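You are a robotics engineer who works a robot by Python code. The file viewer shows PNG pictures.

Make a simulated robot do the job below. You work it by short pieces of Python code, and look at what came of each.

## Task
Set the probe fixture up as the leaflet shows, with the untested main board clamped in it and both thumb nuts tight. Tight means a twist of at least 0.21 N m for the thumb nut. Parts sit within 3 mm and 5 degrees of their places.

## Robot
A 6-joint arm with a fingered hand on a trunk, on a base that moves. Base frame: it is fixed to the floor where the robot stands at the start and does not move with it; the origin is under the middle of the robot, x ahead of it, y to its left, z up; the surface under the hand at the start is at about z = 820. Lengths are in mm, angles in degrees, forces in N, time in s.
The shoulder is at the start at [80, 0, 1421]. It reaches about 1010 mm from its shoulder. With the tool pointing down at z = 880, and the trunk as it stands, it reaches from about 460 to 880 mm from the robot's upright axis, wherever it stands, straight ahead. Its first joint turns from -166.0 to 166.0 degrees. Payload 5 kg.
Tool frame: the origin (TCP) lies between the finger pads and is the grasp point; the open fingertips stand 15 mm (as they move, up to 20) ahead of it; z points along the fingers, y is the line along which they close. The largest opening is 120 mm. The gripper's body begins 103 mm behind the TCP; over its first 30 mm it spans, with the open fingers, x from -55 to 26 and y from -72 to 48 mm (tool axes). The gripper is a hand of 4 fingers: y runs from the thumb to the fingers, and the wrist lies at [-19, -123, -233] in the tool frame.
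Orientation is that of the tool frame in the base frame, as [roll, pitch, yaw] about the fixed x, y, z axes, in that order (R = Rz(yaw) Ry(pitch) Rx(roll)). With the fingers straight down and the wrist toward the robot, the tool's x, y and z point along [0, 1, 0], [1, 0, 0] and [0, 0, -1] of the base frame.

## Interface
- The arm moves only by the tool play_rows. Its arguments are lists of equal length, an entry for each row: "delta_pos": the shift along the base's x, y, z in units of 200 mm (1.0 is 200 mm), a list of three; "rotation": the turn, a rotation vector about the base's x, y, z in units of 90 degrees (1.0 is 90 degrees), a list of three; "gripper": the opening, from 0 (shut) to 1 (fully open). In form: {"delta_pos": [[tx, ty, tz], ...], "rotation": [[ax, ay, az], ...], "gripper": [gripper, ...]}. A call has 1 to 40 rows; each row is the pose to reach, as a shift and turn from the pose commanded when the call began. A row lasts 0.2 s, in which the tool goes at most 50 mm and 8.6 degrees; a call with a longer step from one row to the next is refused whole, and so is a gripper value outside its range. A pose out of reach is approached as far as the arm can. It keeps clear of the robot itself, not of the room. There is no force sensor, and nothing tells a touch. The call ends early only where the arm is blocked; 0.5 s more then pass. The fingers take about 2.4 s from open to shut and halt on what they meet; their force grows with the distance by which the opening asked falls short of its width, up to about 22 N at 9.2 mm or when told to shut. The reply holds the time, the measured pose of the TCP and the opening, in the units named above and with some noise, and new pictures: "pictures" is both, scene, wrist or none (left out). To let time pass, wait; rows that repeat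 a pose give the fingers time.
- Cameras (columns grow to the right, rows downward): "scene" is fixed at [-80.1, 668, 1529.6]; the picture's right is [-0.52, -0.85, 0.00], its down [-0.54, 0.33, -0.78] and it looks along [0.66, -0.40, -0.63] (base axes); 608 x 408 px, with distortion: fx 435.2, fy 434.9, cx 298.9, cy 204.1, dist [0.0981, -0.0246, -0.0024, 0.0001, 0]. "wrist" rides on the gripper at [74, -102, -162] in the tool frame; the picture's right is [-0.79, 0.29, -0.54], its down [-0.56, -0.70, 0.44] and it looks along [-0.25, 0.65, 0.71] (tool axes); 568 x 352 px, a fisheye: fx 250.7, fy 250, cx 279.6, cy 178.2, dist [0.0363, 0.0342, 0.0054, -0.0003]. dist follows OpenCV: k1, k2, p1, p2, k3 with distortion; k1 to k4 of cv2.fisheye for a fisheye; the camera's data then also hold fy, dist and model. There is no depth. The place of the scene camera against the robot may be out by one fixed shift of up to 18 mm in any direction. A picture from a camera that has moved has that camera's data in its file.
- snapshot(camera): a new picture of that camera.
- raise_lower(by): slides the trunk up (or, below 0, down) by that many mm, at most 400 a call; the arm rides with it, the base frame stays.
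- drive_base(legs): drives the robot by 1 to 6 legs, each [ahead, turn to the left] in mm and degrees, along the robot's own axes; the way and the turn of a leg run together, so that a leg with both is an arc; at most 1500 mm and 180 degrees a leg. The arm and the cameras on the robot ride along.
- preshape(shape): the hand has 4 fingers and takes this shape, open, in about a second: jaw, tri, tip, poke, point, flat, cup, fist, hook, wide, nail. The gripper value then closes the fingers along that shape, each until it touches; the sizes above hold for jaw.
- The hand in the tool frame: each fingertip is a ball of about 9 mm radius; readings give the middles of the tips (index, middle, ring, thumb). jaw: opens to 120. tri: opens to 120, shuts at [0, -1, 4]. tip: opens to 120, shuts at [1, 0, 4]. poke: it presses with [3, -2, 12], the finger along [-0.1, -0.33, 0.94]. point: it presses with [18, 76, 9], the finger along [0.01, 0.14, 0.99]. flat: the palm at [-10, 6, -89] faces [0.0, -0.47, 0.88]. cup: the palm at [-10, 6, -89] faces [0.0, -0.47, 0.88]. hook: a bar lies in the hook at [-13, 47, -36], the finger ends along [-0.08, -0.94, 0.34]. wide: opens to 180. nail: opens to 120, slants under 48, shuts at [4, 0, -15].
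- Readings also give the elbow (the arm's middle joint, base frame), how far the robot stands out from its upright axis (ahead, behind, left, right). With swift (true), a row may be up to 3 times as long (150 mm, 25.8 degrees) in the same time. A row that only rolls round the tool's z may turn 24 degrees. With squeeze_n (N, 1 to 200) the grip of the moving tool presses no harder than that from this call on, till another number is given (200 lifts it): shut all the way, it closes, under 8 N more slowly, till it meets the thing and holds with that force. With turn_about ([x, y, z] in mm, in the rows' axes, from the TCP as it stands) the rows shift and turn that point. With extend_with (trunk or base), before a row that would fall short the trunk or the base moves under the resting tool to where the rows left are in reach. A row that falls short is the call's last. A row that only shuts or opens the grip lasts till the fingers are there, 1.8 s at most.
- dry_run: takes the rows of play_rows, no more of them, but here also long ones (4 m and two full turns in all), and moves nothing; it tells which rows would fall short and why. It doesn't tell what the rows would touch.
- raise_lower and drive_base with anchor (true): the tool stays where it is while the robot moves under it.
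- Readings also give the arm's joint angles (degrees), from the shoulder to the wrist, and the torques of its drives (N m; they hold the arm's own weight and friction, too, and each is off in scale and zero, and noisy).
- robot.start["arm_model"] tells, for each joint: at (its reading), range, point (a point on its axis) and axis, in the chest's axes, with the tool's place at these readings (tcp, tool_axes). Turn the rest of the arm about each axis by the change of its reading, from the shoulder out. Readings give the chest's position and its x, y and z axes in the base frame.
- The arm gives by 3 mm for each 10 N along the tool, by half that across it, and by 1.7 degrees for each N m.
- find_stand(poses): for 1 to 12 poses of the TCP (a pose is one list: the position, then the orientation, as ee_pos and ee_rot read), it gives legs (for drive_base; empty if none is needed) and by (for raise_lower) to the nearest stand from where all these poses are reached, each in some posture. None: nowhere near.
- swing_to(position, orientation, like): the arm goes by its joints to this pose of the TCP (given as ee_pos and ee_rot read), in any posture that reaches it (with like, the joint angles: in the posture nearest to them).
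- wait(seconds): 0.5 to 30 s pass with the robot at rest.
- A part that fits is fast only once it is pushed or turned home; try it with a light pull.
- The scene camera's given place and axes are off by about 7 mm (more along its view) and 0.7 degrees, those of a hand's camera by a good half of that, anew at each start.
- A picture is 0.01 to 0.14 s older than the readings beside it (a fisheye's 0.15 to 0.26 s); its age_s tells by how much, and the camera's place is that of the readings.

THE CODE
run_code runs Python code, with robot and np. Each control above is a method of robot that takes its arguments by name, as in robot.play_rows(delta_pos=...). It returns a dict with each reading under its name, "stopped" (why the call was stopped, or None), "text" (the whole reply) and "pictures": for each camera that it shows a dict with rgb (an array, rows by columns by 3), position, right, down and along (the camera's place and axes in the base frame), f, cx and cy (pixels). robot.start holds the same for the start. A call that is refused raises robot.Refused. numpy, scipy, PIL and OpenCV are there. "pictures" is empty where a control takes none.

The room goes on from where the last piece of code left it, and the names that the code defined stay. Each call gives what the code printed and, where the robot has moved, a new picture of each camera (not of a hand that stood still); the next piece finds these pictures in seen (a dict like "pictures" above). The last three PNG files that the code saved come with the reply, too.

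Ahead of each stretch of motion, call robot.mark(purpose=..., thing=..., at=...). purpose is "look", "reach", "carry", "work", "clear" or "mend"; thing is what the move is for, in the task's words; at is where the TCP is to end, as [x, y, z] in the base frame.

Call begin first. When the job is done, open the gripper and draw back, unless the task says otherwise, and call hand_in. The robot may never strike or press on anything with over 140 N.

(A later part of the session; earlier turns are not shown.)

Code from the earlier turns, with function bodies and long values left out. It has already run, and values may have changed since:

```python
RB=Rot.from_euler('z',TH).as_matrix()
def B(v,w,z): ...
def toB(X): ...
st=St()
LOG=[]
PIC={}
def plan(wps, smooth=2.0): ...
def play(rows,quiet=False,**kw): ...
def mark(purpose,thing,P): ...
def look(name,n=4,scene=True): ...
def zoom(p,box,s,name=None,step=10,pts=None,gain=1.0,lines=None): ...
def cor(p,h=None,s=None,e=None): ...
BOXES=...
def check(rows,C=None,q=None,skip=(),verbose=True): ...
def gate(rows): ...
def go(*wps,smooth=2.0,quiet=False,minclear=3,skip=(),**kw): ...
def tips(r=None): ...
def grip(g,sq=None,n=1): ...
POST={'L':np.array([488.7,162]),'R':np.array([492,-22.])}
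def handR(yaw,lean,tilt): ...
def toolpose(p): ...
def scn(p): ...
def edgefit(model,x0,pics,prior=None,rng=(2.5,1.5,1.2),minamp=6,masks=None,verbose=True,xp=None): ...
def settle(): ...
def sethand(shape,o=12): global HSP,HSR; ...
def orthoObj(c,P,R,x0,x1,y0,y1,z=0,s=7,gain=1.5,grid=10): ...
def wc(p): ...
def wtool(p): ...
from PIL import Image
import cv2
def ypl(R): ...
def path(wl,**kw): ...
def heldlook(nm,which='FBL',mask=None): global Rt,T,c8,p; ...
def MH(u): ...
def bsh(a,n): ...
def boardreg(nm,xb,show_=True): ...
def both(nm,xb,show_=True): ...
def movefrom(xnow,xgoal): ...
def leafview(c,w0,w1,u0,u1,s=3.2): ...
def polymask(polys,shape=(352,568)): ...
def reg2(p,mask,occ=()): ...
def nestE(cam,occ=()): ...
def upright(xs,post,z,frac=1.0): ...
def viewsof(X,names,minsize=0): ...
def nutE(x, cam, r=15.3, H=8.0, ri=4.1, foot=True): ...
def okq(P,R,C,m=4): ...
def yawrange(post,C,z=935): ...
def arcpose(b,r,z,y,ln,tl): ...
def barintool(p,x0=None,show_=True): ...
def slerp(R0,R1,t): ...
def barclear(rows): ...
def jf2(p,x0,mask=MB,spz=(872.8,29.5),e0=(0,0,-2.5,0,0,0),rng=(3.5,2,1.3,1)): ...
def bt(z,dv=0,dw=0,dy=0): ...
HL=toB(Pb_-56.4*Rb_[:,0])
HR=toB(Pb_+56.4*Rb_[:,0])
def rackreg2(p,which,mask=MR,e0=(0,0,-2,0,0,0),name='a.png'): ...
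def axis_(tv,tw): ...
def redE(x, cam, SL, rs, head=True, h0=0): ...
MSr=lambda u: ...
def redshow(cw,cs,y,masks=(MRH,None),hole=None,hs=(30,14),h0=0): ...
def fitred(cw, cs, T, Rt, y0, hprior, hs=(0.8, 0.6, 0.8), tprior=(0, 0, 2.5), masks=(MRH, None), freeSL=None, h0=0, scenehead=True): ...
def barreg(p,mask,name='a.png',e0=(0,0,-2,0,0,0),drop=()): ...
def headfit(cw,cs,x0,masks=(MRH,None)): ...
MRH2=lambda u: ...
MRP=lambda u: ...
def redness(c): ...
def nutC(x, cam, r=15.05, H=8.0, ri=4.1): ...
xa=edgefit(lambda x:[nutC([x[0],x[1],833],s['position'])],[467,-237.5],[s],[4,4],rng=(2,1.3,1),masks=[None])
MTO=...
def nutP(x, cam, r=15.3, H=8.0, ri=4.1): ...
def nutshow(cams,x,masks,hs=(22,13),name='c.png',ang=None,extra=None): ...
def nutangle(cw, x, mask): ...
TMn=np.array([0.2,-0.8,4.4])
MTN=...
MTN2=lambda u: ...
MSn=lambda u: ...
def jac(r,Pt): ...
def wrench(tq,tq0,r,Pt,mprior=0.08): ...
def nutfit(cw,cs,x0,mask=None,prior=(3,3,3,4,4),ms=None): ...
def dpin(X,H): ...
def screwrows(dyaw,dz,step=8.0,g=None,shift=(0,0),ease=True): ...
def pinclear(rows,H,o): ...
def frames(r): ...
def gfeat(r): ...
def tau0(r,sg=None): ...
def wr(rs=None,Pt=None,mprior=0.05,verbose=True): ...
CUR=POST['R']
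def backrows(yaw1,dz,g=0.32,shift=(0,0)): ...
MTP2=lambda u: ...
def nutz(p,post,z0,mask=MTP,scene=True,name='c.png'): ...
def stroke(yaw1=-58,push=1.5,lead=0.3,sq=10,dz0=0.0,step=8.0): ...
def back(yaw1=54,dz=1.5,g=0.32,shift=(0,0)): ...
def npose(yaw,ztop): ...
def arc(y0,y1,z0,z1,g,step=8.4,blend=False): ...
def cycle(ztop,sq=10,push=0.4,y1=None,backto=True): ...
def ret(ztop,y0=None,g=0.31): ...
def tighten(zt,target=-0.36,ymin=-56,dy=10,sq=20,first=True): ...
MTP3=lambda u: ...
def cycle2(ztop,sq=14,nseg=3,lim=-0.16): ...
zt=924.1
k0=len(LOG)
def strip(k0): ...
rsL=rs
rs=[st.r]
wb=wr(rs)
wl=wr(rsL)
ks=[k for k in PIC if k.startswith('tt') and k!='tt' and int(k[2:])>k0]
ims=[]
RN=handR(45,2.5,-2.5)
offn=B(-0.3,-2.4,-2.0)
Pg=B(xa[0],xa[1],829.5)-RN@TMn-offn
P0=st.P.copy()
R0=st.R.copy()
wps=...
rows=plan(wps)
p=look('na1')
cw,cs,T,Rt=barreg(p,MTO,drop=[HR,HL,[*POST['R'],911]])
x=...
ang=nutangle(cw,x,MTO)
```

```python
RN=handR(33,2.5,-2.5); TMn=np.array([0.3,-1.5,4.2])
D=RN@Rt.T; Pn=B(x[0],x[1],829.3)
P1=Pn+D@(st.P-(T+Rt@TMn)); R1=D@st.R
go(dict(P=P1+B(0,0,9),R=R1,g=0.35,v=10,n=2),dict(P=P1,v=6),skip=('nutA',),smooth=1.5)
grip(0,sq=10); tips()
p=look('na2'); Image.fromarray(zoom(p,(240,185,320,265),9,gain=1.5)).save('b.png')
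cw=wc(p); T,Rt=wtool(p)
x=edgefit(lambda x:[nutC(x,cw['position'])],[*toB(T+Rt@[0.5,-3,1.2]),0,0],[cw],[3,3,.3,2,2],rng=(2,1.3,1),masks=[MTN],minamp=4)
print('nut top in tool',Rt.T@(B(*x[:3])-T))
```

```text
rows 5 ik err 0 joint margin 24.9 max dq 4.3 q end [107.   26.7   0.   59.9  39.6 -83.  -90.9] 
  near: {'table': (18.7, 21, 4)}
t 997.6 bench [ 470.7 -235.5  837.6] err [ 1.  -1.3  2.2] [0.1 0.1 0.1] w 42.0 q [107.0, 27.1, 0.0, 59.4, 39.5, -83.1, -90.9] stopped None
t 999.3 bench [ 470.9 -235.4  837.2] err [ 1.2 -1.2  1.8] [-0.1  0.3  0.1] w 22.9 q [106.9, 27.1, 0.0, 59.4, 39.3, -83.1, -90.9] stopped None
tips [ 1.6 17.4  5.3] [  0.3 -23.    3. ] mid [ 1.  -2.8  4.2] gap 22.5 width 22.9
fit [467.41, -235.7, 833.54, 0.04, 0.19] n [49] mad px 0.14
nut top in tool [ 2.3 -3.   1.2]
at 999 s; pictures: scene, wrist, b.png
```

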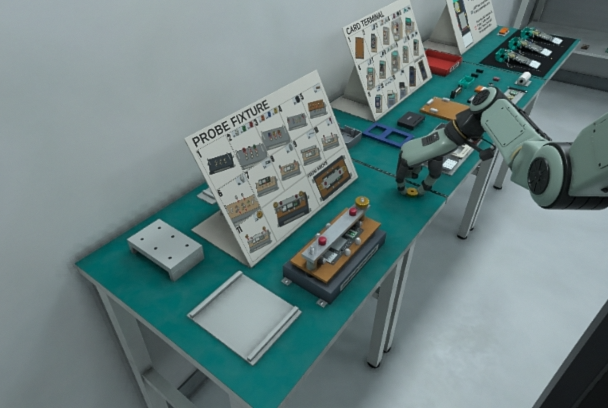

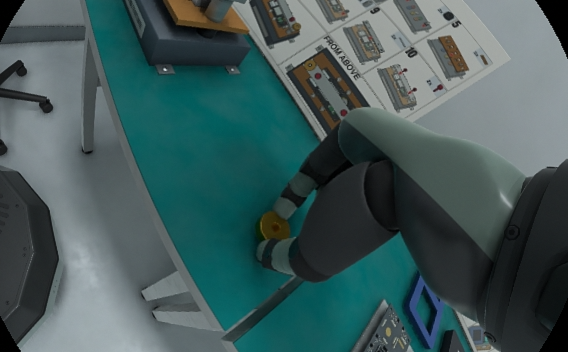

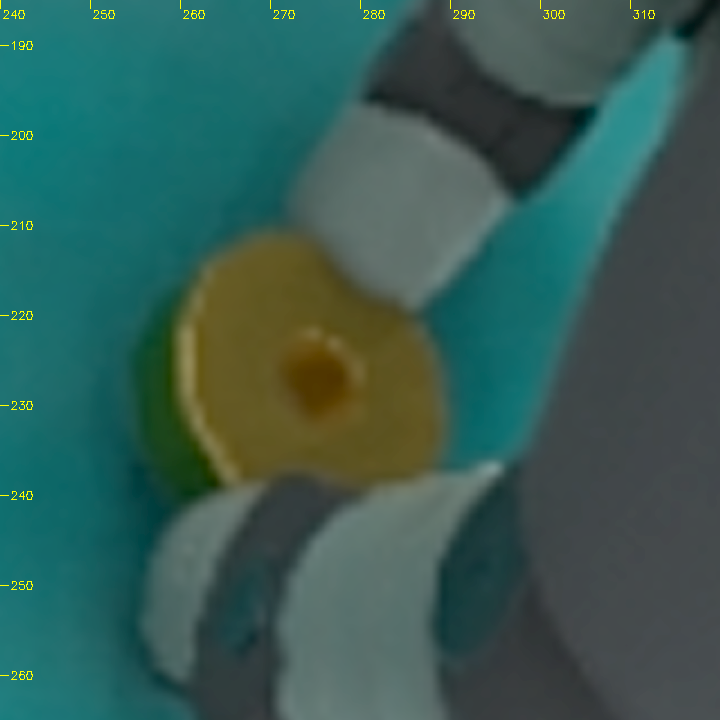

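```python
wr(Pt=st.P)
mark('carry','thumb nut',B(*POST['L'],932))
go(dict(P=st.P+B(0,0,20),v=8),skip=('nutA',),smooth=1.5); tips()
p=look('na3'); 
Image.fromarray(np.hstack([zoom(PIC[k],(245,195,305,255),7.5,gain=1.5) for k in ('nb3','na2','na3')])).save('b.png')
cw=wc(p); T,Rt=wtool(p); cs=scn(p)
x=nutfit(cw,cs,[*toB(T+Rt@[1.8,-2.5,2]),0,0]); print('nut top in tool',Rt.T@(B(*x[:3])-T))
```

```text
yaw 33 dtau [-1.0, -1.04, -0.9, 0.11, 0.09, -0.03] F [1.8, 0.8, -2.6] Mz 0.024 +-0.06
rows 4 ik err 0 joint margin 29.2 max dq 1.6 q end [107.   26.2   0.   64.   39.3 -85.8 -88.5] 
  near: {'table': (21.5, 21, 0)}
t 1000.6 bench [ 470.6 -235.4  855.7] err [ 0.8 -1.2  0.3] [0.1 0.1 0.1] w 22.2 q [107.0, 26.5, 0.0, 63.6, 39.2, -85.8, -88.6] stopped None
tips [ 1.7 18.2  4.5] [  0.1 -23.7   5.1] mid [ 0.9 -2.8  4.8] gap 23.9 width 22.2
fit [467.41, -235.7, 852.56, 0.58, 0.24] n [59, 59] mad px 0.13
nut top in tool [ 2.3 -2.3  1.4]
at 1001 s; pictures: scene, wrist, b.png, c.png
```

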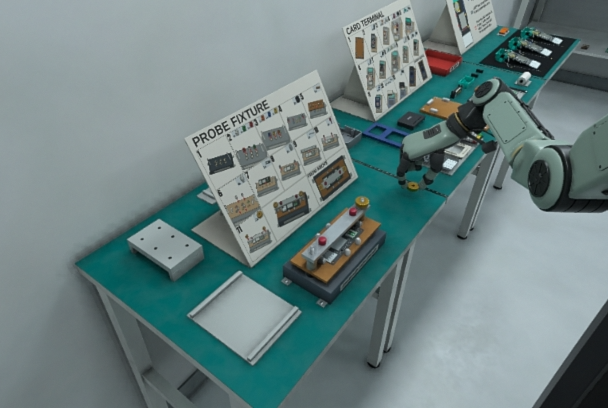

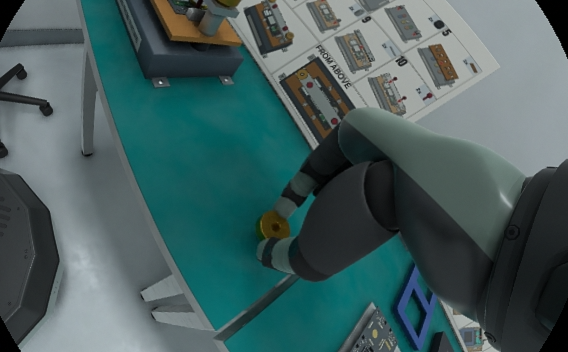

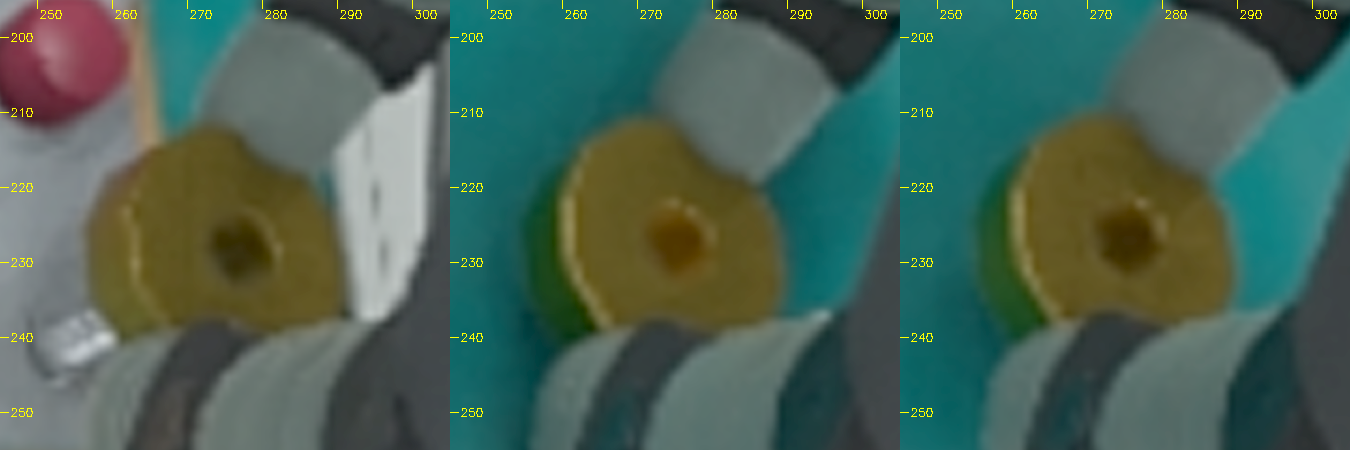

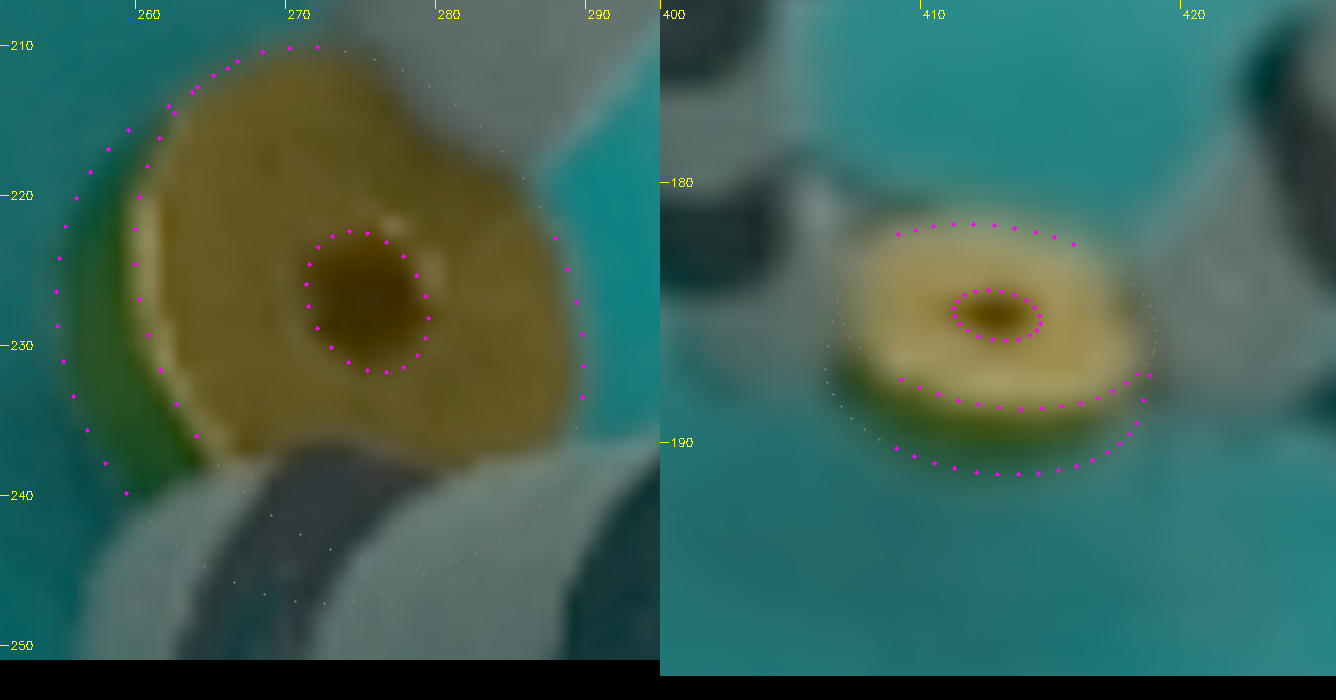

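```python
NT=np.array([2.0,-2.5,1.4]); RN=handR(52,2.5,-2.7); CUR=POST['L']
Ph=B(*CUR,948)-RN@NT-B(0.9,-0.6,-2.1); sethand('tip',24)
wps=[dict(P=B(478,-170,950),v=38),dict(P=B(485,-60,972),R=slerp(st.R,RN,0.35)),dict(P=Ph+B(0,-40,18),R=RN),dict(P=Ph+B(0,-3,8),v=25),dict(P=Ph,v=8)]
rows=plan(wps); print([toB(P+R@NT).round().tolist() for P,R,g in rows])
go(*wps,skip=('nutA',)); del BOXES['nutA']
settle(); tips(); tq0=st.r['joint torques']; wr()
p=look('na4')
cw,cs,T,Rt=barreg(p,MTN2,drop=[HR,HL,[*POST['R'],911]])
x=nutfit(cw,cs,[*toB(T+Rt@NT),0,0]); print('nut-post',x[:2]-CUR,'in tool',Rt.T@(B(*x[:3])-T))
```

```text
[[467.0, -228.0, 862.0], [469.0, -213.0, 884.0], [472.0, -192.0, 915.0], [475.0, -167.0, 941.0], [477.0, -134.0, 955.0], [480.0, -94.0, 964.0], [482.0, -53.0, 969.0], [483.0, -13.0, 970.0], [485.0, 28.0, 969.0], [486.0, 70.0, 969.0], [487.0, 107.0, 968.0], [488.0, 138.0, 964.0], [488.0, 156.0, 957.0], [488.0, 162.0, 952.0], [488.0, 163.0, 950.0]]
rows 15 ik err 0 joint margin 13.9 max dq 8.2 q end [ 65.2   4.6   0.  111.3  33.8 -92.8 -55.3] 
  near: {'postL': (10.2, 19, 14), 'postR': (27.2, 20, 6), 'spL': (33.1, 19, 14), 'barF': (24.4, 19, 14), 'nutR': (30.9, 19, 7), 'rpR': (34.1, 19, 8), 'rpL': (16.4, 19, 14)}
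t 1004.0 bench [490.1 163.5 952. ] err [-0.9  0.1  0.3] [-0.1 -0.1 -0.2] w 22.2 q [65.1, 4.6, 0.0, 111.3, 33.7, -92.7, -55.2] stopped None
tips [ 1.7 18.2  4.5] [  0.1 -23.7   5.1] mid [ 0.9 -2.8  4.8] gap 23.9 width 22.2
  yaw 52 dtau [0.18, 0.09, -0.02, 0.1, 0.13, -0.03] F [0.5, 0.1, 0.1] Mz 0.026 +-0.06
ew [-2.1  1.4 -3.2 -0.   0.  -0. ] es [-0.   0.3 -0.3] tool-cmd [ 0.4  0.2 -2.5]
fit [488.68, 163.5, 947.31, 0.72, 0.25] n [54, 57] mad px 0.23
nut-post [-0.2  1.3] in tool [ 2.1 -1.9  1.7]
at 1004 s; pictures: scene, wrist, a.png, c.png
```

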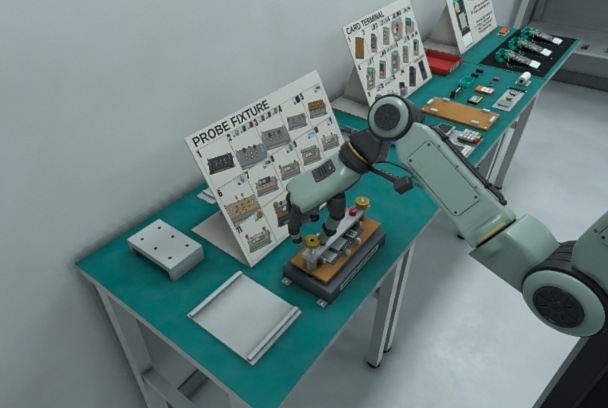

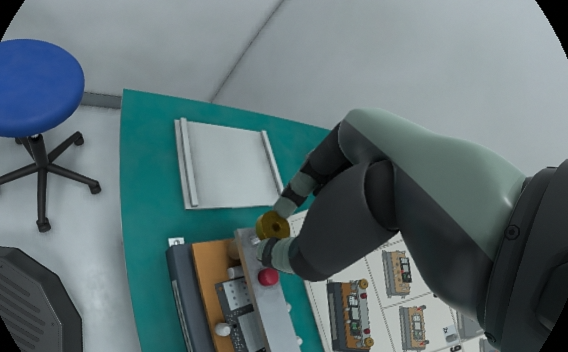

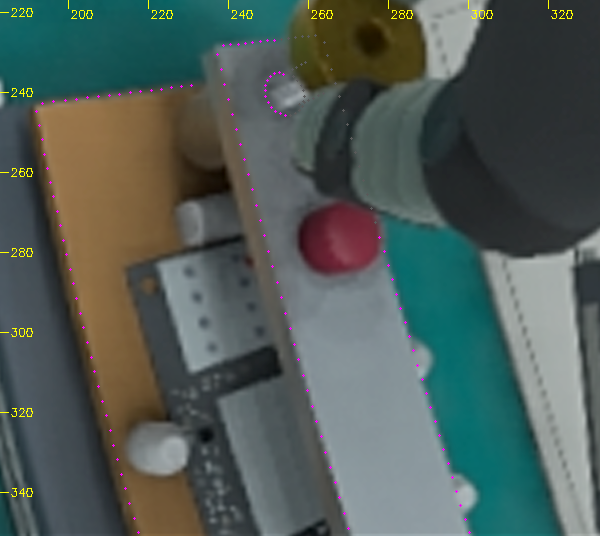

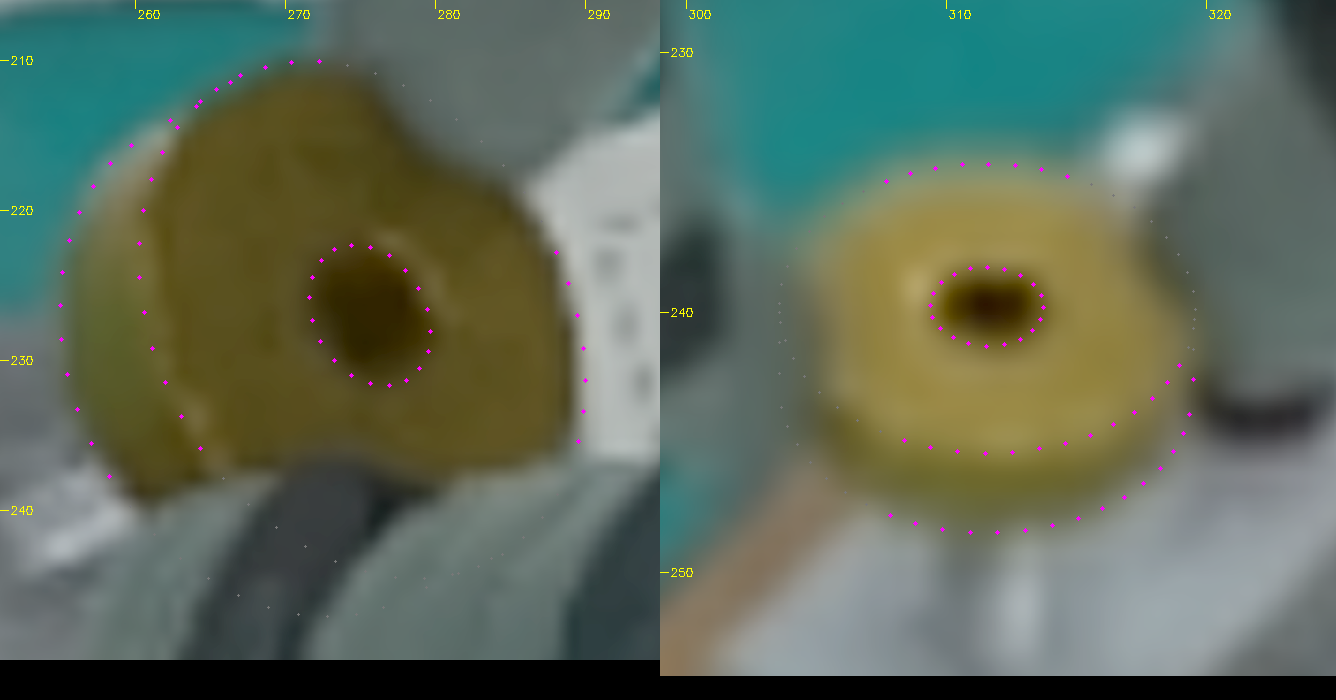

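```python
P1,R1=upright(x+[-0.1,-0.1,0,0,0],CUR,945.0,frac=0.5)
go(dict(P=P1,R=R1,n=1.5),dict(P=P1-B(0,0,6.5),v=2.5),smooth=1.0,skip=('postL',),minclear=0)
wr(Pt=B(*CUR,935)); tips()
p=look('na5')
cw,cs,T,Rt=barreg(p,MTN2,name=None,drop=[HR,HL,[*POST['R'],911]])
x=nutfit(cw,cs,[*toB(T+Rt@[2.1,-2.1,1.6]),0,0]); print('nut-post',x[:2]-CUR,'in tool',Rt.T@(B(*x[:3])-T))
```

```text
rows 6 ik err 0 joint margin 22.3 max dq 0.3 q end [ 65.5   4.    0.  110.3  34.  -91.4 -56.5] 
  near: {'spL': (24.5, 19, 5), 'barF': (15.5, 19, 5), 'rpL': (8.0, 19, 5)}
t 1006.1 bench [490.9 162.4 943.2] err [-0.4  0.2  0.3] [-0.1  0.2 -0.2] w 22.0 q [65.4, 4.2, 0.0, 110.1, 33.8, -91.5, -56.3] stopped None
  yaw 52 dtau [-0.19, 0.51, 0.0, -0.03, 0.14, 0.1] F [0.5, 0.3, -0.1] Mz -0.128 +-0.06
tips [ 1.7 18.2  4.5] [  1.4 -22.2   4.4] mid [ 1.5 -2.   4.5] gap 22.4 width 22.0
ew [-0.4  0.7 -2.9 -0.1  0.   0.1] es [-0.   0.3 -0.1] tool-cmd [ 0.1 -0.4 -2.6]
fit [488.3, 162.06, 938.22, -1.43, -0.36] n [51, 56] mad px 0.13
nut-post [-0.6 -0.1] in tool [ 2.6 -1.8  1.9]
at 1006 s; pictures: scene, wrist, c.png
```

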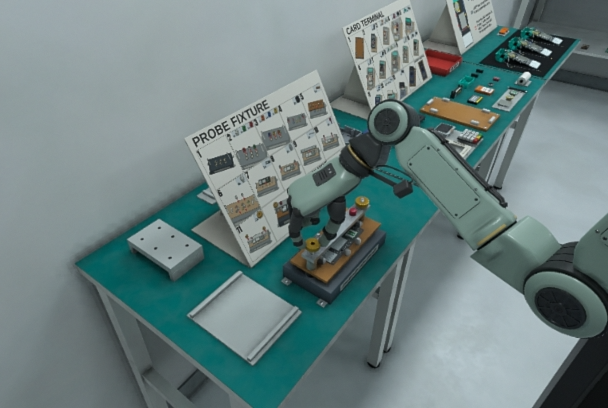

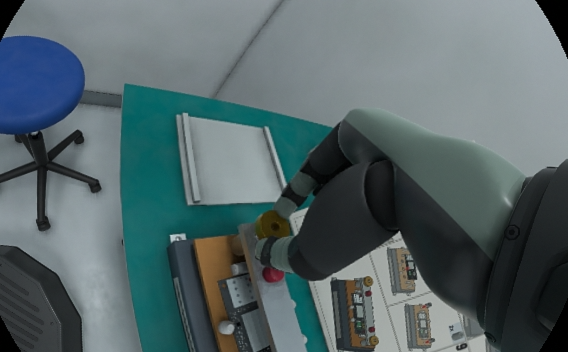

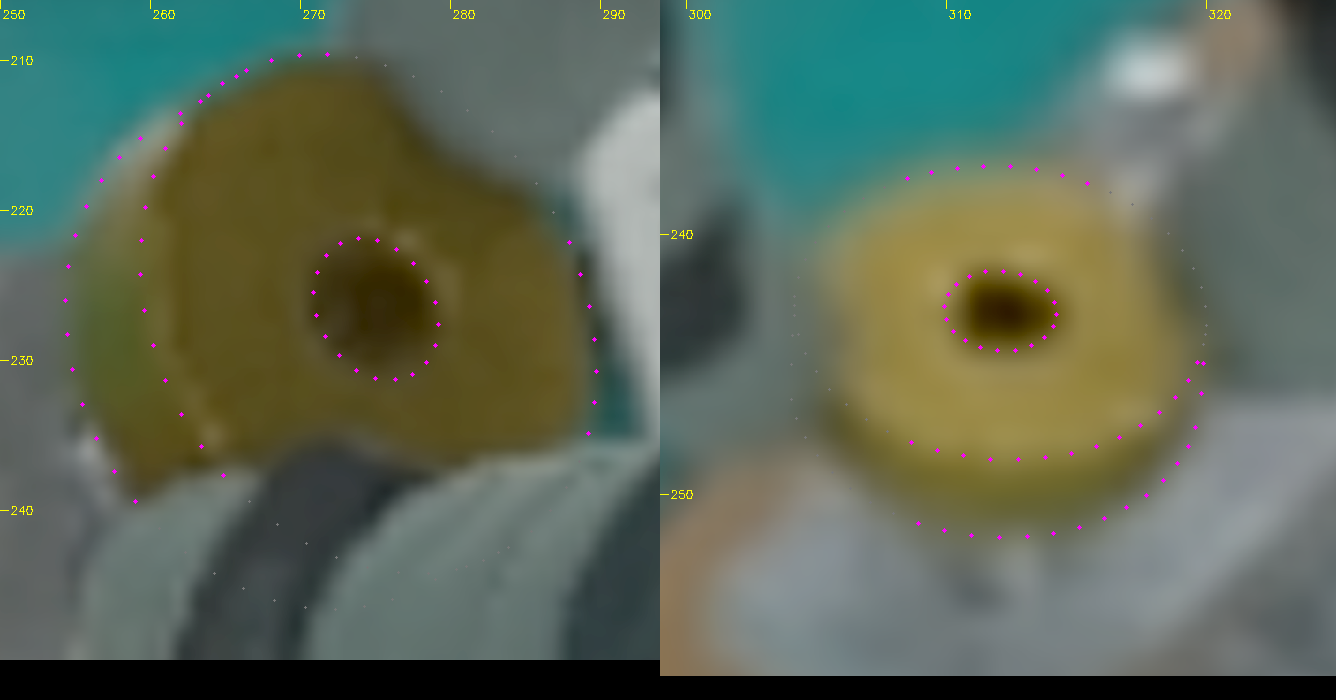

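```python
del BOXES['rpR'],BOXES['rpL']
NT=np.array([2.3,-2.1,1.7])
go(dict(P=st.P+B(0.35,0.1,-9.0),v=3),smooth=1.0,skip=('postL',),minclear=0); w=wr(); tips()
assert abs(w[2])<5
rows=screwrows(-12,-2.2,step=4.1); print('pin',pinclear(rows,HL,22))
play(rows); w=wr(); tips()
p=look('na6')
cw,cs,T,Rt=barreg(p,MTN2,name=None,drop=[HR,HL,[*POST['R'],911],[*POST['L'],911]])
x=nutfit(cw,cs,[*toB(T+Rt@NT),0,0]); print('nut-post',x[:2]-CUR,'in tool',Rt.T@(B(*x[:3])-T))
```

```text
rows 4 ik err 0 joint margin 23.8 max dq 0.4 q end [ 65.4   3.7   0.  109.1  34.  -90.1 -57.4] 
  near: {'stopL': (33.8, 19, 3), 'spL': (15.7, 19, 3), 'barF': (6.5, 19, 3)}
t 1007.4 bench [491.8 162.4 933.2] err [ 0.2  0.  -0.7] [-0.2  0.3 -0.2] w 22.9 q [65.3, 3.9, 0.0, 108.9, 33.7, -90.2, -57.1] stopped None
  yaw 52 dtau [-0.14, -0.16, 0.28, 0.19, -0.01, 0.03] F [-0.3, 0.4, 0.7] Mz 0.001 +-0.06
tips [ 1.7 18.2  4.5] [  1.1 -21.8   3.3] mid [ 1.4 -1.8  3.9] gap 22.0 width 22.9
pin 5.8
t 1008.2 bench [490.8 160.4 933. ] err [-0.8 -1.3  1.3] [0.1 0.1 0.1] w 23.8 q [63.6, 0.5, 0.0, 112.6, 28.2, -83.9, -46.3] stopped None
  yaw 40 dtau [0.02, -0.33, -0.45, -0.38, -0.35, -0.04] F [-1.0, -0.9, -1.0] Mz 0.007 +-0.06
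tips [ 1.7 18.2  4.5] [  0.  -22.2   3. ] mid [ 0.8 -2.   3.8] gap 22.5 width 23.8
ew [ 1.2 -1.3  3.3 -0.  -0.   0.1] es [ 0.1  0.4 -0.1] tool-cmd [ 0.5 -2.7  4.2]
fit [491.09, 159.6, 931.7, 1.23, -3.75] n [56, 28] mad px 0.25
nut-post [ 2.2 -2.6] in tool [ 1.3 -0.6  4.2]
at 1008 s; pictures: scene, wrist, c.png
```

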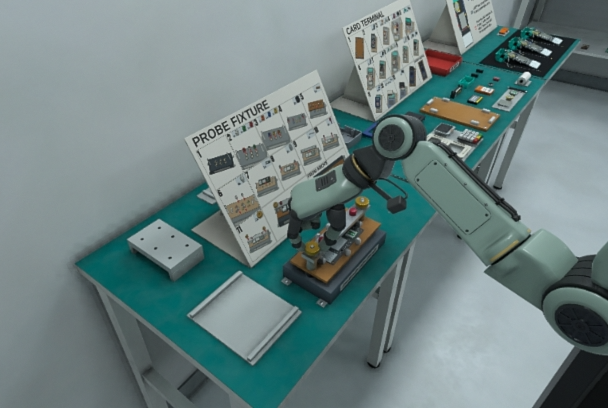

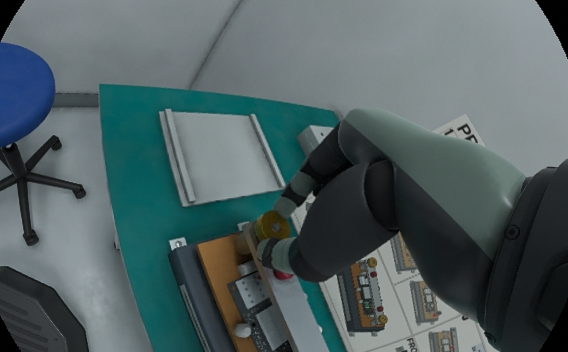

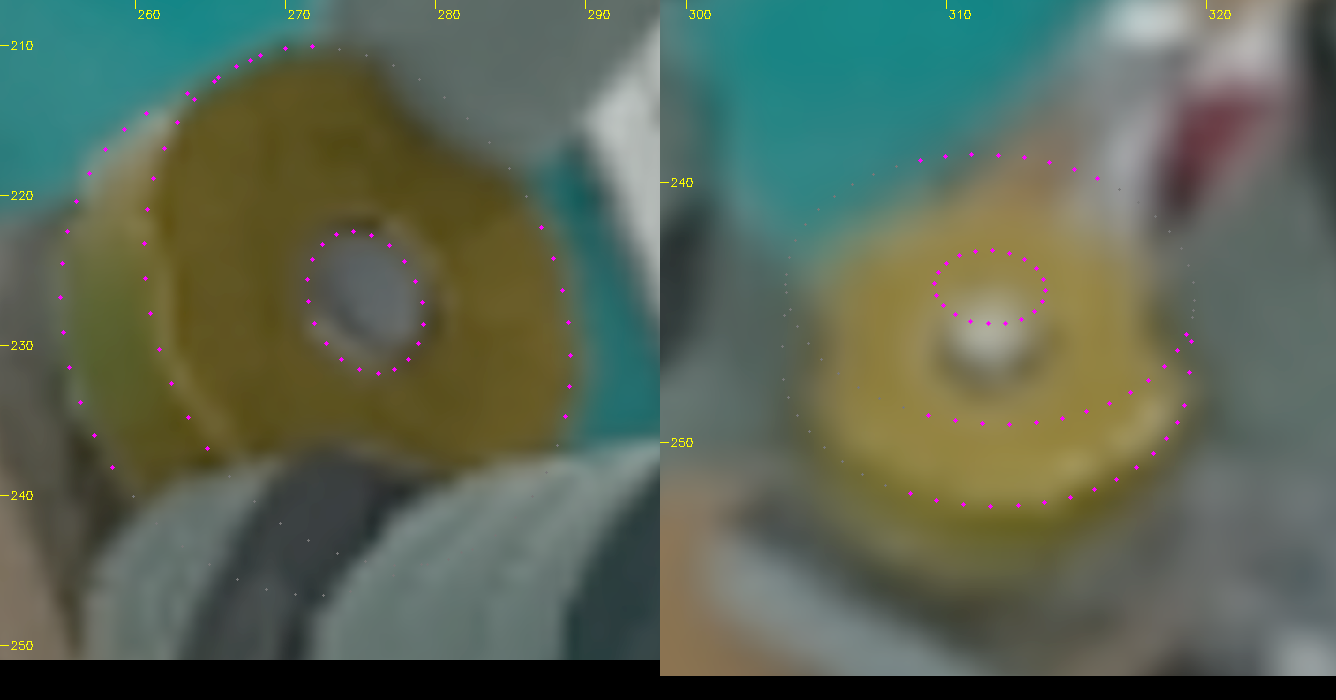

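```python
A0=toB(st.P+st.R@NT); print(A0)
rows=screwrows(-14,-1.1,step=7); 
P_,R_=rows[-1][:2]; Psave,Rsave=st.P,st.R; st.P,st.R=P_,R_; rows+=screwrows(-79,-0.3,step=8.2); st.P,st.R=Psave,Rsave
print('pin',pinclear(rows,HL,23)); check(rows,skip=('postL','barF','spL')); gate(rows)
mark('work','thumb nut',rows[-1][0]); play(rows); wr(); tips()
NT=np.array([0.6,-2.6,1.2]); AXc=np.array(CUR)-[0.6,-0.5]; print(AXc)
Y0,Y1=50,-54
ret(929.0)
settle(); wr()
p=look('na7')
def barreg_(p,mask,name='a.png',e0=(0,0,-2,0,0,0),drop=()): pass
x,cw,cs,T,Rt=nutz(p,CUR,928.8)
```

```text
[488.6 162.1 929.8]
pin 3.9
rows 13 ik err 0 joint margin 16.7 max dq 10.7 q end [ 34.2   3.6   0.  108.6 -39.2 -98.3  61. ] 
  near: {'stopL': (30.8, 19, 1)}
t 1011.1 bench [488.3 160.1 933. ] err [0.2 1.  2.7] [ 0.1 -0.3 -0.2] w 24.2 q [34.1, 3.6, 0.0, 108.8, -39.2, -98.4, 61.3] stopped None
  yaw -53 dtau [1.84, -0.46, -0.82, -0.46, 0.15, 0.04] F [2.3, -3.2, -3.0] Mz -0.021 +-0.06
tips [ 1.6 18.1  4.8] [  0.3 -22.8   2.8] mid [ 1.  -2.3  3.8] gap 23.0 width 24.2
[488.3 162.7]
  yaw 50 dtau [-0.15, -0.05, 0.17, 0.04, 0.09, 0.0] F [0.3, 0.2, 0.0] Mz -0.003 +-0.06
ew [-0.6  0.4 -3.3 -0.  -0.   0. ] es [ 0.1  0.4 -0.2] tool-cmd [ 0.9 -0.8 -2.3]
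fit [489.05, 162.35, 927.89, 928.87] n [64, 33] mad px 0.18
nut top 927.89, post top 928.87, stands out 0.98 in tool [ 1.  -2.3  1.7]
at 1016 s; pictures: scene, wrist, c.png
```

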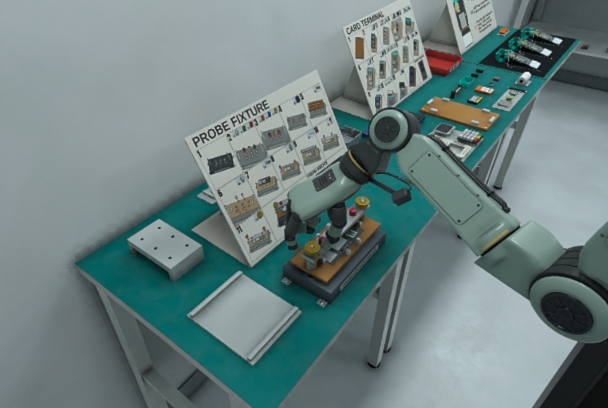

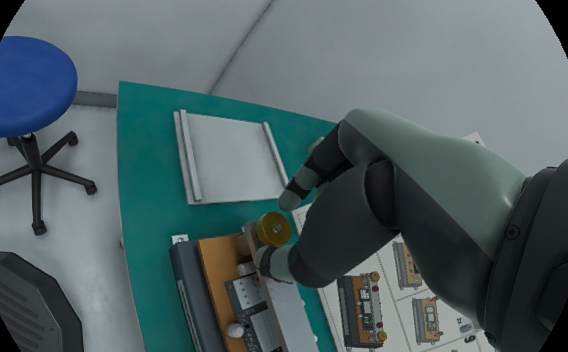

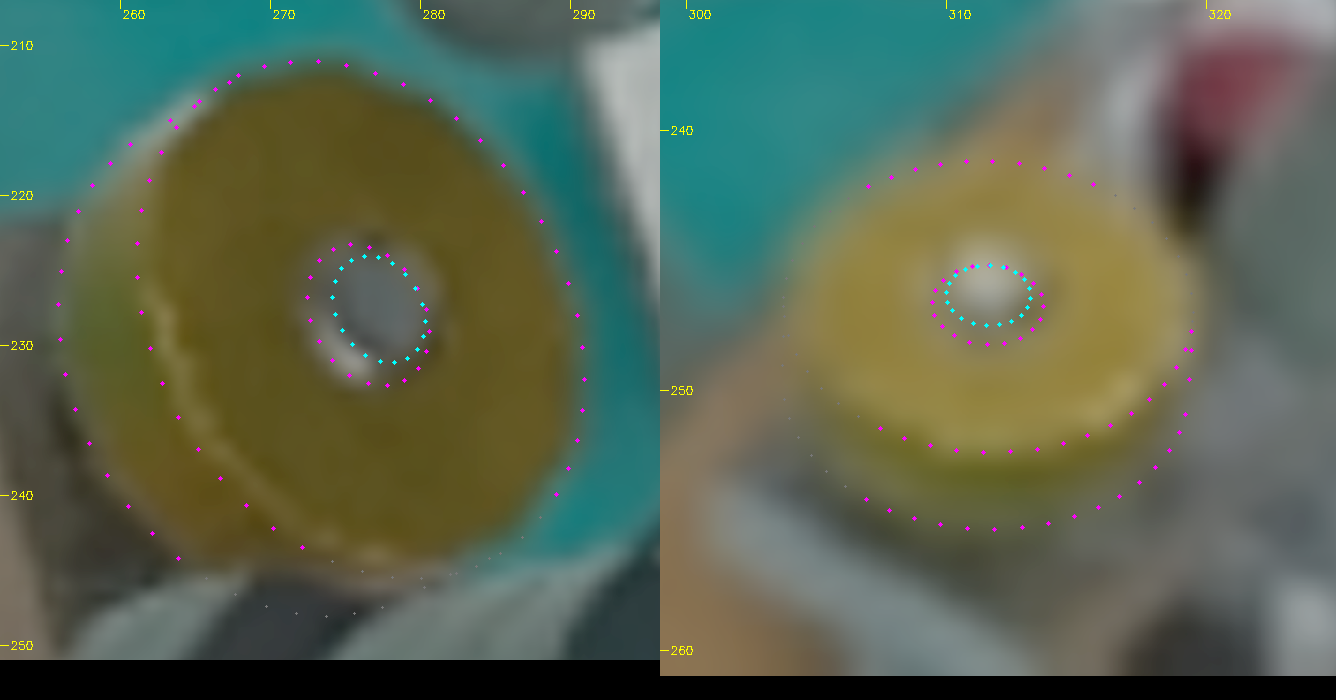

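```python
Y0,Y1=50,-53; zt=928.5; hit=False
for i in range(5):
    zt,w=cycle(zt,push=0.8 if i==0 else 0.2)
    if w[5]<-0.17: hit=True; break
    ret(zt)
settle(); wr()
p=look('na8')
if not hit: x,cw,cs,T,Rt=nutz(p,CUR,zt-0.4); print('expected',zt)
```

```text
yaw -53 dtau [0.32, 0.05, -0.53, 0.19, -0.02, -0.02] F [0.5, -0.1, -1.6] Mz 0.019 +-0.06
     t 1020.9 tips [ 1.6 17.8  4.2] [  0.6 -25.    3.3] w 24.2
  yaw -53 dtau [1.28, 0.62, -0.24, -0.21, 0.28, 0.07] F [2.1, -1.6, -1.6] Mz -0.025 +-0.06
     t 1029.6 tips [ 1.6 17.1  5.1] [ -0.1 -24.3   1.9] w 21.9
  yaw -53 dtau [0.89, 0.76, -0.25, -0.73, 0.37, 0.11] F [2.3, -2.4, -0.2] Mz -0.059 +-0.06
     t 1038.1 tips [ 2.4 18.2  4.6] [ -0.1 -23.8   3.3] w 22.9
  yaw -53 dtau [0.63, 2.11, 0.61, -0.6, 1.02, 0.26] F [4.4, -1.3, 0.5] Mz -0.079 +-0.06
     t 1046.8 tips [ 1.2 18.   3.6] [  0.3 -24.    2.3] w 24.4
  yaw -53 dtau [0.81, 1.45, 0.37, -0.78, 0.57, 0.14] F [2.6, -2.1, 1.0] Mz -0.049 +-0.06
     t 1055.0 tips [ 2.3 17.6  4.1] [ -1.3 -23.2   3. ] w 26.5
  yaw 50 dtau [-0.02, 0.02, 0.23, -0.01, 0.01, 0.02] F [-0.1, -0.1, 0.4] Mz -0.025 +-0.06
ew [-0.8  1.  -2.  -0.  -0.1  0. ] es [ 0.1  0.3 -0.2] tool-cmd [ 0.2 -0.4 -2.4]
fit [489.12, 162.17, 926.35, 929.64] n [66, 37] mad px 0.21
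nut top 926.35, post top 929.64, stands out 3.28 in tool [-0.  -2.2  0.9]
expected 926.6402777777777
at 1060 s; pictures: scene, wrist, c.png
```

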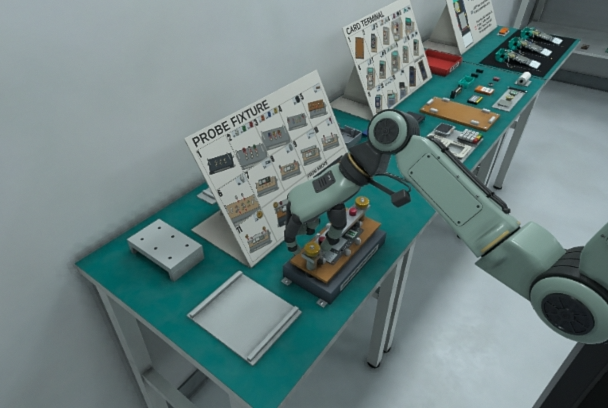

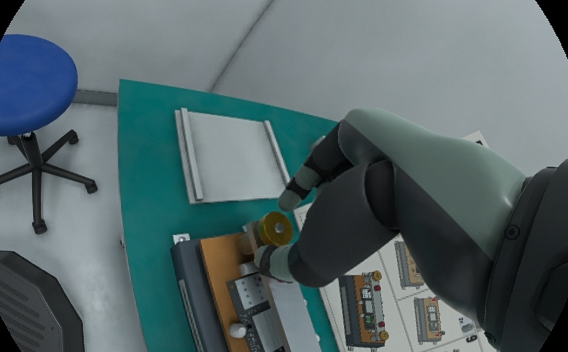

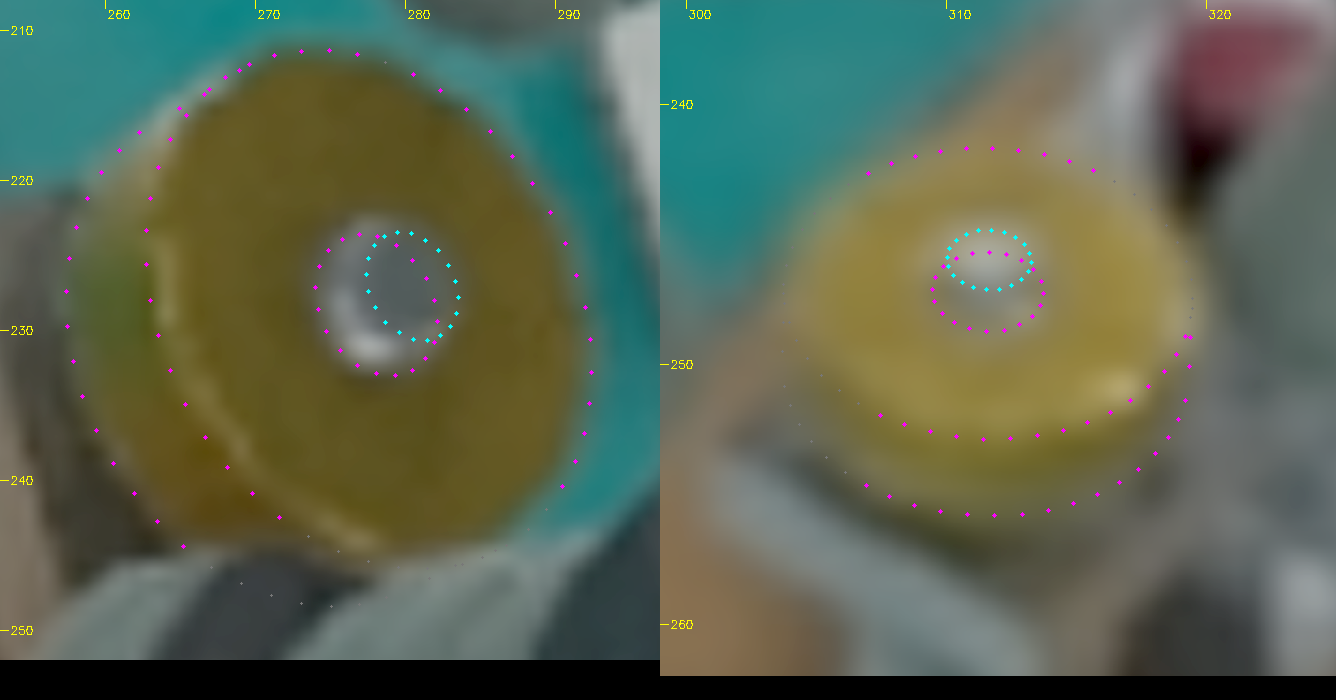

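```python
Y0,Y1=49,-51; zt=926.5; hit=False; AXc=AXc+[-0.2,0.1]
for i in range(8):
    zt,w=cycle(zt,push=0.0,sq=12); zt=max(zt,924.1)
    if w[5]<-0.12:
        r_=st.r; settle(); w=wr([r_,st.r])
        if w[5]<-0.125: hit=True; break
    ret(zt)
print(i,zt,hit)
p=look('na9'); Image.fromarray(zoom(p,(225,175,315,265),9,gain=1.5)).save('b.png')
if not hit: settle(); p=look('na9'); x,cw,cs,T,Rt=nutz(p,CUR,zt-0.3); print('expected',zt)
```

```text
yaw -51 dtau [-0.65, 0.24, 0.03, -0.07, 0.28, 0.0] F [0.7, 0.3, 0.5] Mz 0.059 +-0.06
     t 1064.3 tips [ 1.  18.4  3.6] [  0.9 -24.9   3.1] w 24.2
  yaw -51 dtau [1.26, 0.48, 0.03, -0.96, 0.18, 0.07] F [1.5, -3.1, 0.6] Mz -0.068 +-0.06
     t 1072.5 tips [ 1.  18.5  5. ] [ -0.8 -23.7   3.9] w 22.3
  yaw -51 dtau [1.5, 0.26, 0.31, -1.12, -0.08, 0.02] F [0.3, -3.6, 1.7] Mz -0.071 +-0.06
     t 1080.6 tips [ 2.1 17.3  3.9] [ -0.3 -21.7   3.8] w 22.8
  yaw -51 dtau [1.27, 0.44, -0.11, -0.66, -0.01, -0.04] F [0.7, -2.7, 0.2] Mz 0.026 +-0.06
     t 1089.1 tips [ 1.6 17.9  4.3] [  0.5 -24.7   3. ] w 25.8
  yaw -51 dtau [1.09, 0.81, 0.27, -0.87, 0.48, 0.02] F [2.3, -2.9, 0.6] Mz 0.062 +-0.06
     t 1096.8 tips [ 1.6 18.3  4.1] [ -0.1 -22.7   3. ] w 25.2
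  yaw -51 dtau [1.17, 0.17, -0.37, -0.75, 0.28, 0.16] F [2.4, -2.7, -0.9] Mz -0.142 +-0.06
     t 1104.8 tips [ 1.4 17.6  4.7] [  0.1 -22.9   3.7] w 22.3
  yaw -51 dtau [1.27, 0.31, -0.3, -0.74, 0.31, 0.13] F [2.5, -2.8, -0.9] Mz -0.094 +-0.06
  yaw -51 dtau [1.42, -1.22, -0.0, -0.39, -0.82, -0.17] F [-2.8, -2.2, 0.6] Mz 0.007 +-0.06
     t 1114.1 tips [ 1.7 14.   3.7] [  0.3 -22.4   2.9] w 20.6
  yaw -51 dtau [0.0, -0.84, -0.77, 0.16, -0.78, -0.1] F [-2.8, 0.1, -0.4] Mz -0.054 +-0.06
     t 1122.7 tips [ 2.6 12.3  3.7] [  0.9 -22.1   3. ] w 21.0
7 924.1 False
ew [-1.4  0.3 -3.5 -0.  -0.   0. ] es [ 0.1  0.2 -0.2] tool-cmd [ 0.2 -0.7 -3.3]
fit [488.95, 162.02, 924.31, 930.33] n [60, 31] mad px 0.14
nut top 924.31, post top 930.33, stands out 6.02 in tool [-0.  -2.1 -0.6]
expected 924.1
at 1128 s; pictures: scene, wrist, b.png, c.png
```

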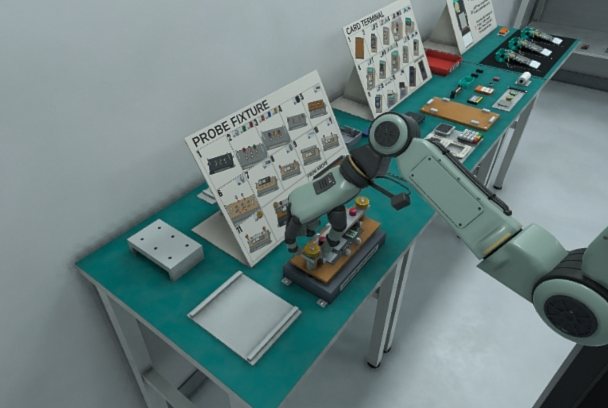

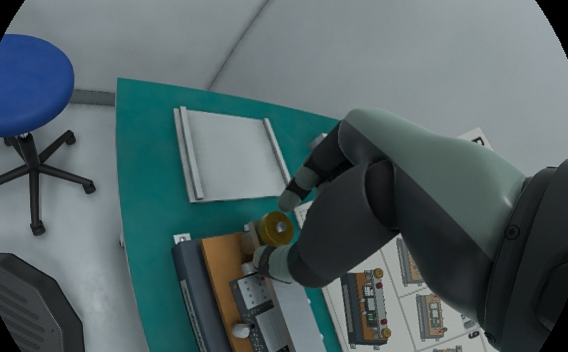

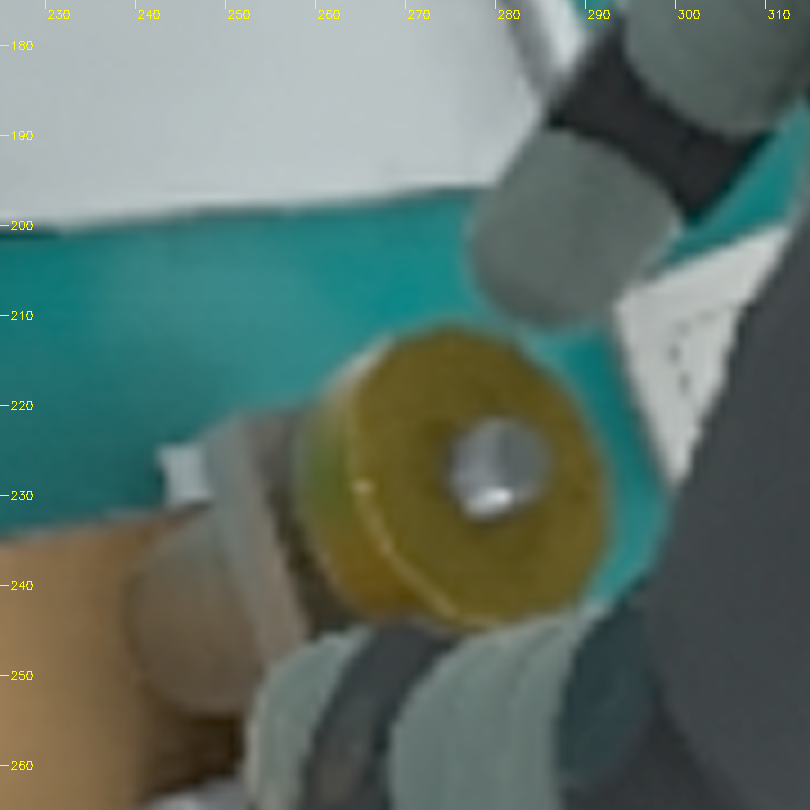

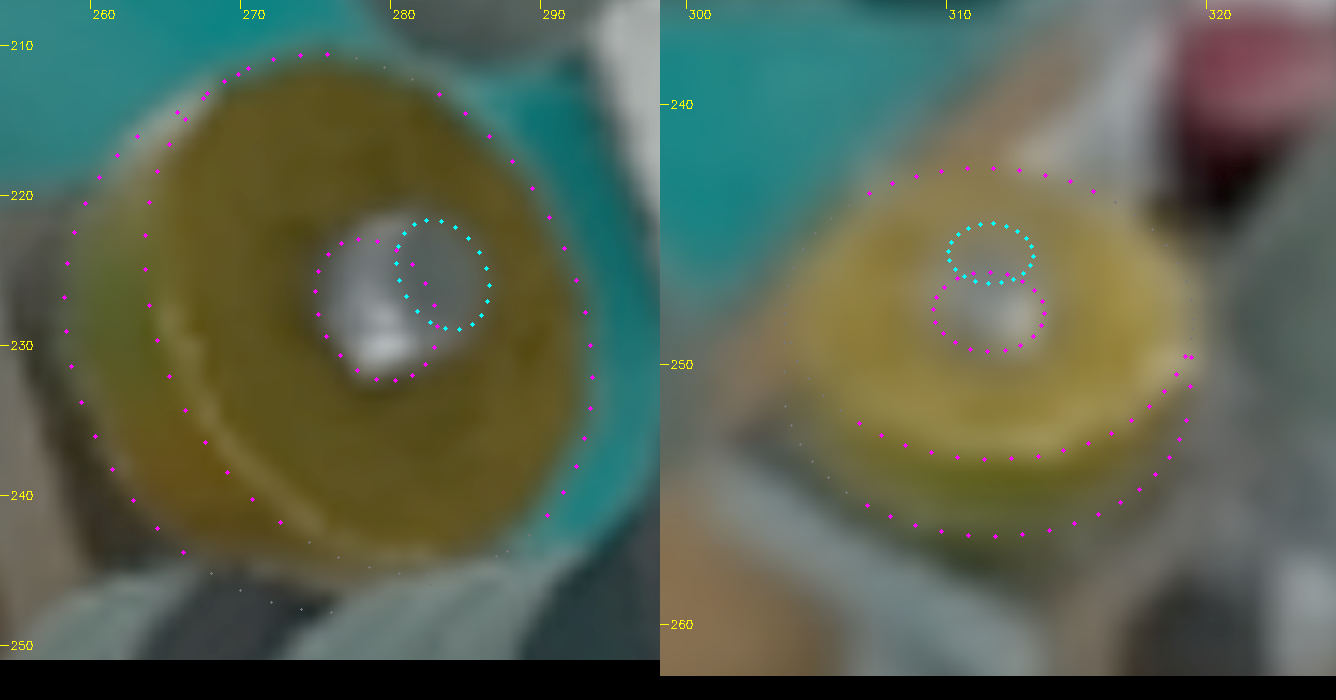

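```python
def tighten2(zt,target=-0.33,ymin=-43,dy=13,sq=20):
    mark('work','thumb nut',st.P); play([(st.P.copy(),st.R.copy(),0.0)],squeeze_n=sq,quiet=True); print('closed',st.r['gripper_width']); wr(); tips()
    while ypl(st.R)[0]-dy>=ymin:
        y0=ypl(st.R)[0]; rows=[(*npose(y0-dy*t,zt),0.0) for t in (0.5,1)]
        play(rows,quiet=True); w=wr(); f=np.array(st.r['fingertips']); print('     tips',f[0],f[3],'w',st.r['gripper_width']); rs=[st.r]
        PIC['tt%d'%len(LOG)]=look('tt',n=2,scene=False)
        if f[0][1]<14.5: print('rolled off'); break
        if w[5]<target+0.04:
            settle(); rs.append(st.r); w=wr(rs)
            if w[5]<target: break
    return rs
zt=924.2; k0=len(LOG)
rsL=tighten2(zt); strip(k0)
```

```text
closed 22.2
  yaw 49 dtau [2.06, 2.29, 0.9, -1.18, 0.81, -0.45] F [2.8, -5.2, 0.5] Mz 0.211 +-0.06
tips [ 3.2 16.7  4.7] [  2.9 -25.1   3.1] mid [ 3.  -4.2  3.9] gap 23.8 width 22.2
  yaw 36 dtau [3.56, 2.46, 1.35, -1.96, 0.93, -0.31] F [1.9, -8.1, 1.8] Mz -0.095 +-0.06
     tips [ 3.2 16.7  4.7] [  0.9 -24.1   2.6] w 21.5
  yaw 23 dtau [3.29, 0.97, 1.15, -2.01, 0.65, -0.36] F [1.0, -7.8, 1.4] Mz -0.022 +-0.06
     tips [ 3.2 16.7  4.7] [  0.9 -24.1   2.6] w 21.5
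  yaw 10 dtau [3.19, 0.72, 0.37, -1.85, 0.09, -0.28] F [-0.1, -7.0, 0.9] Mz -0.056 +-0.06
     tips [ 2.  16.6  5.3] [  0.9 -24.1   2.6] w 21.5
  yaw -3 dtau [2.94, -0.66, 0.98, -1.86, -0.25, -0.31] F [-2.0, -7.0, 2.8] Mz -0.018 +-0.06
     tips [ 1.5 17.4  4.2] [  1.1 -23.9   4.1] w 21.4
  yaw -16 dtau [2.02, -1.48, 0.0, -1.63, -1.02, -0.26] F [-4.1, -5.8, 2.1] Mz -0.103 +-0.06
     tips [ 1.5 17.4  4.2] [  1.1 -23.9   4.1] w 21.4
  yaw -29 dtau [1.25, -1.49, -0.08, -0.99, -1.11, -0.25] F [-4.6, -3.6, 2.1] Mz -0.030 +-0.06
     tips [ 1.2 13.6  4. ] [  0.4 -22.    3.7] w 20.9
rolled off
at 1134 s; pictures: scene, wrist, b.png
```

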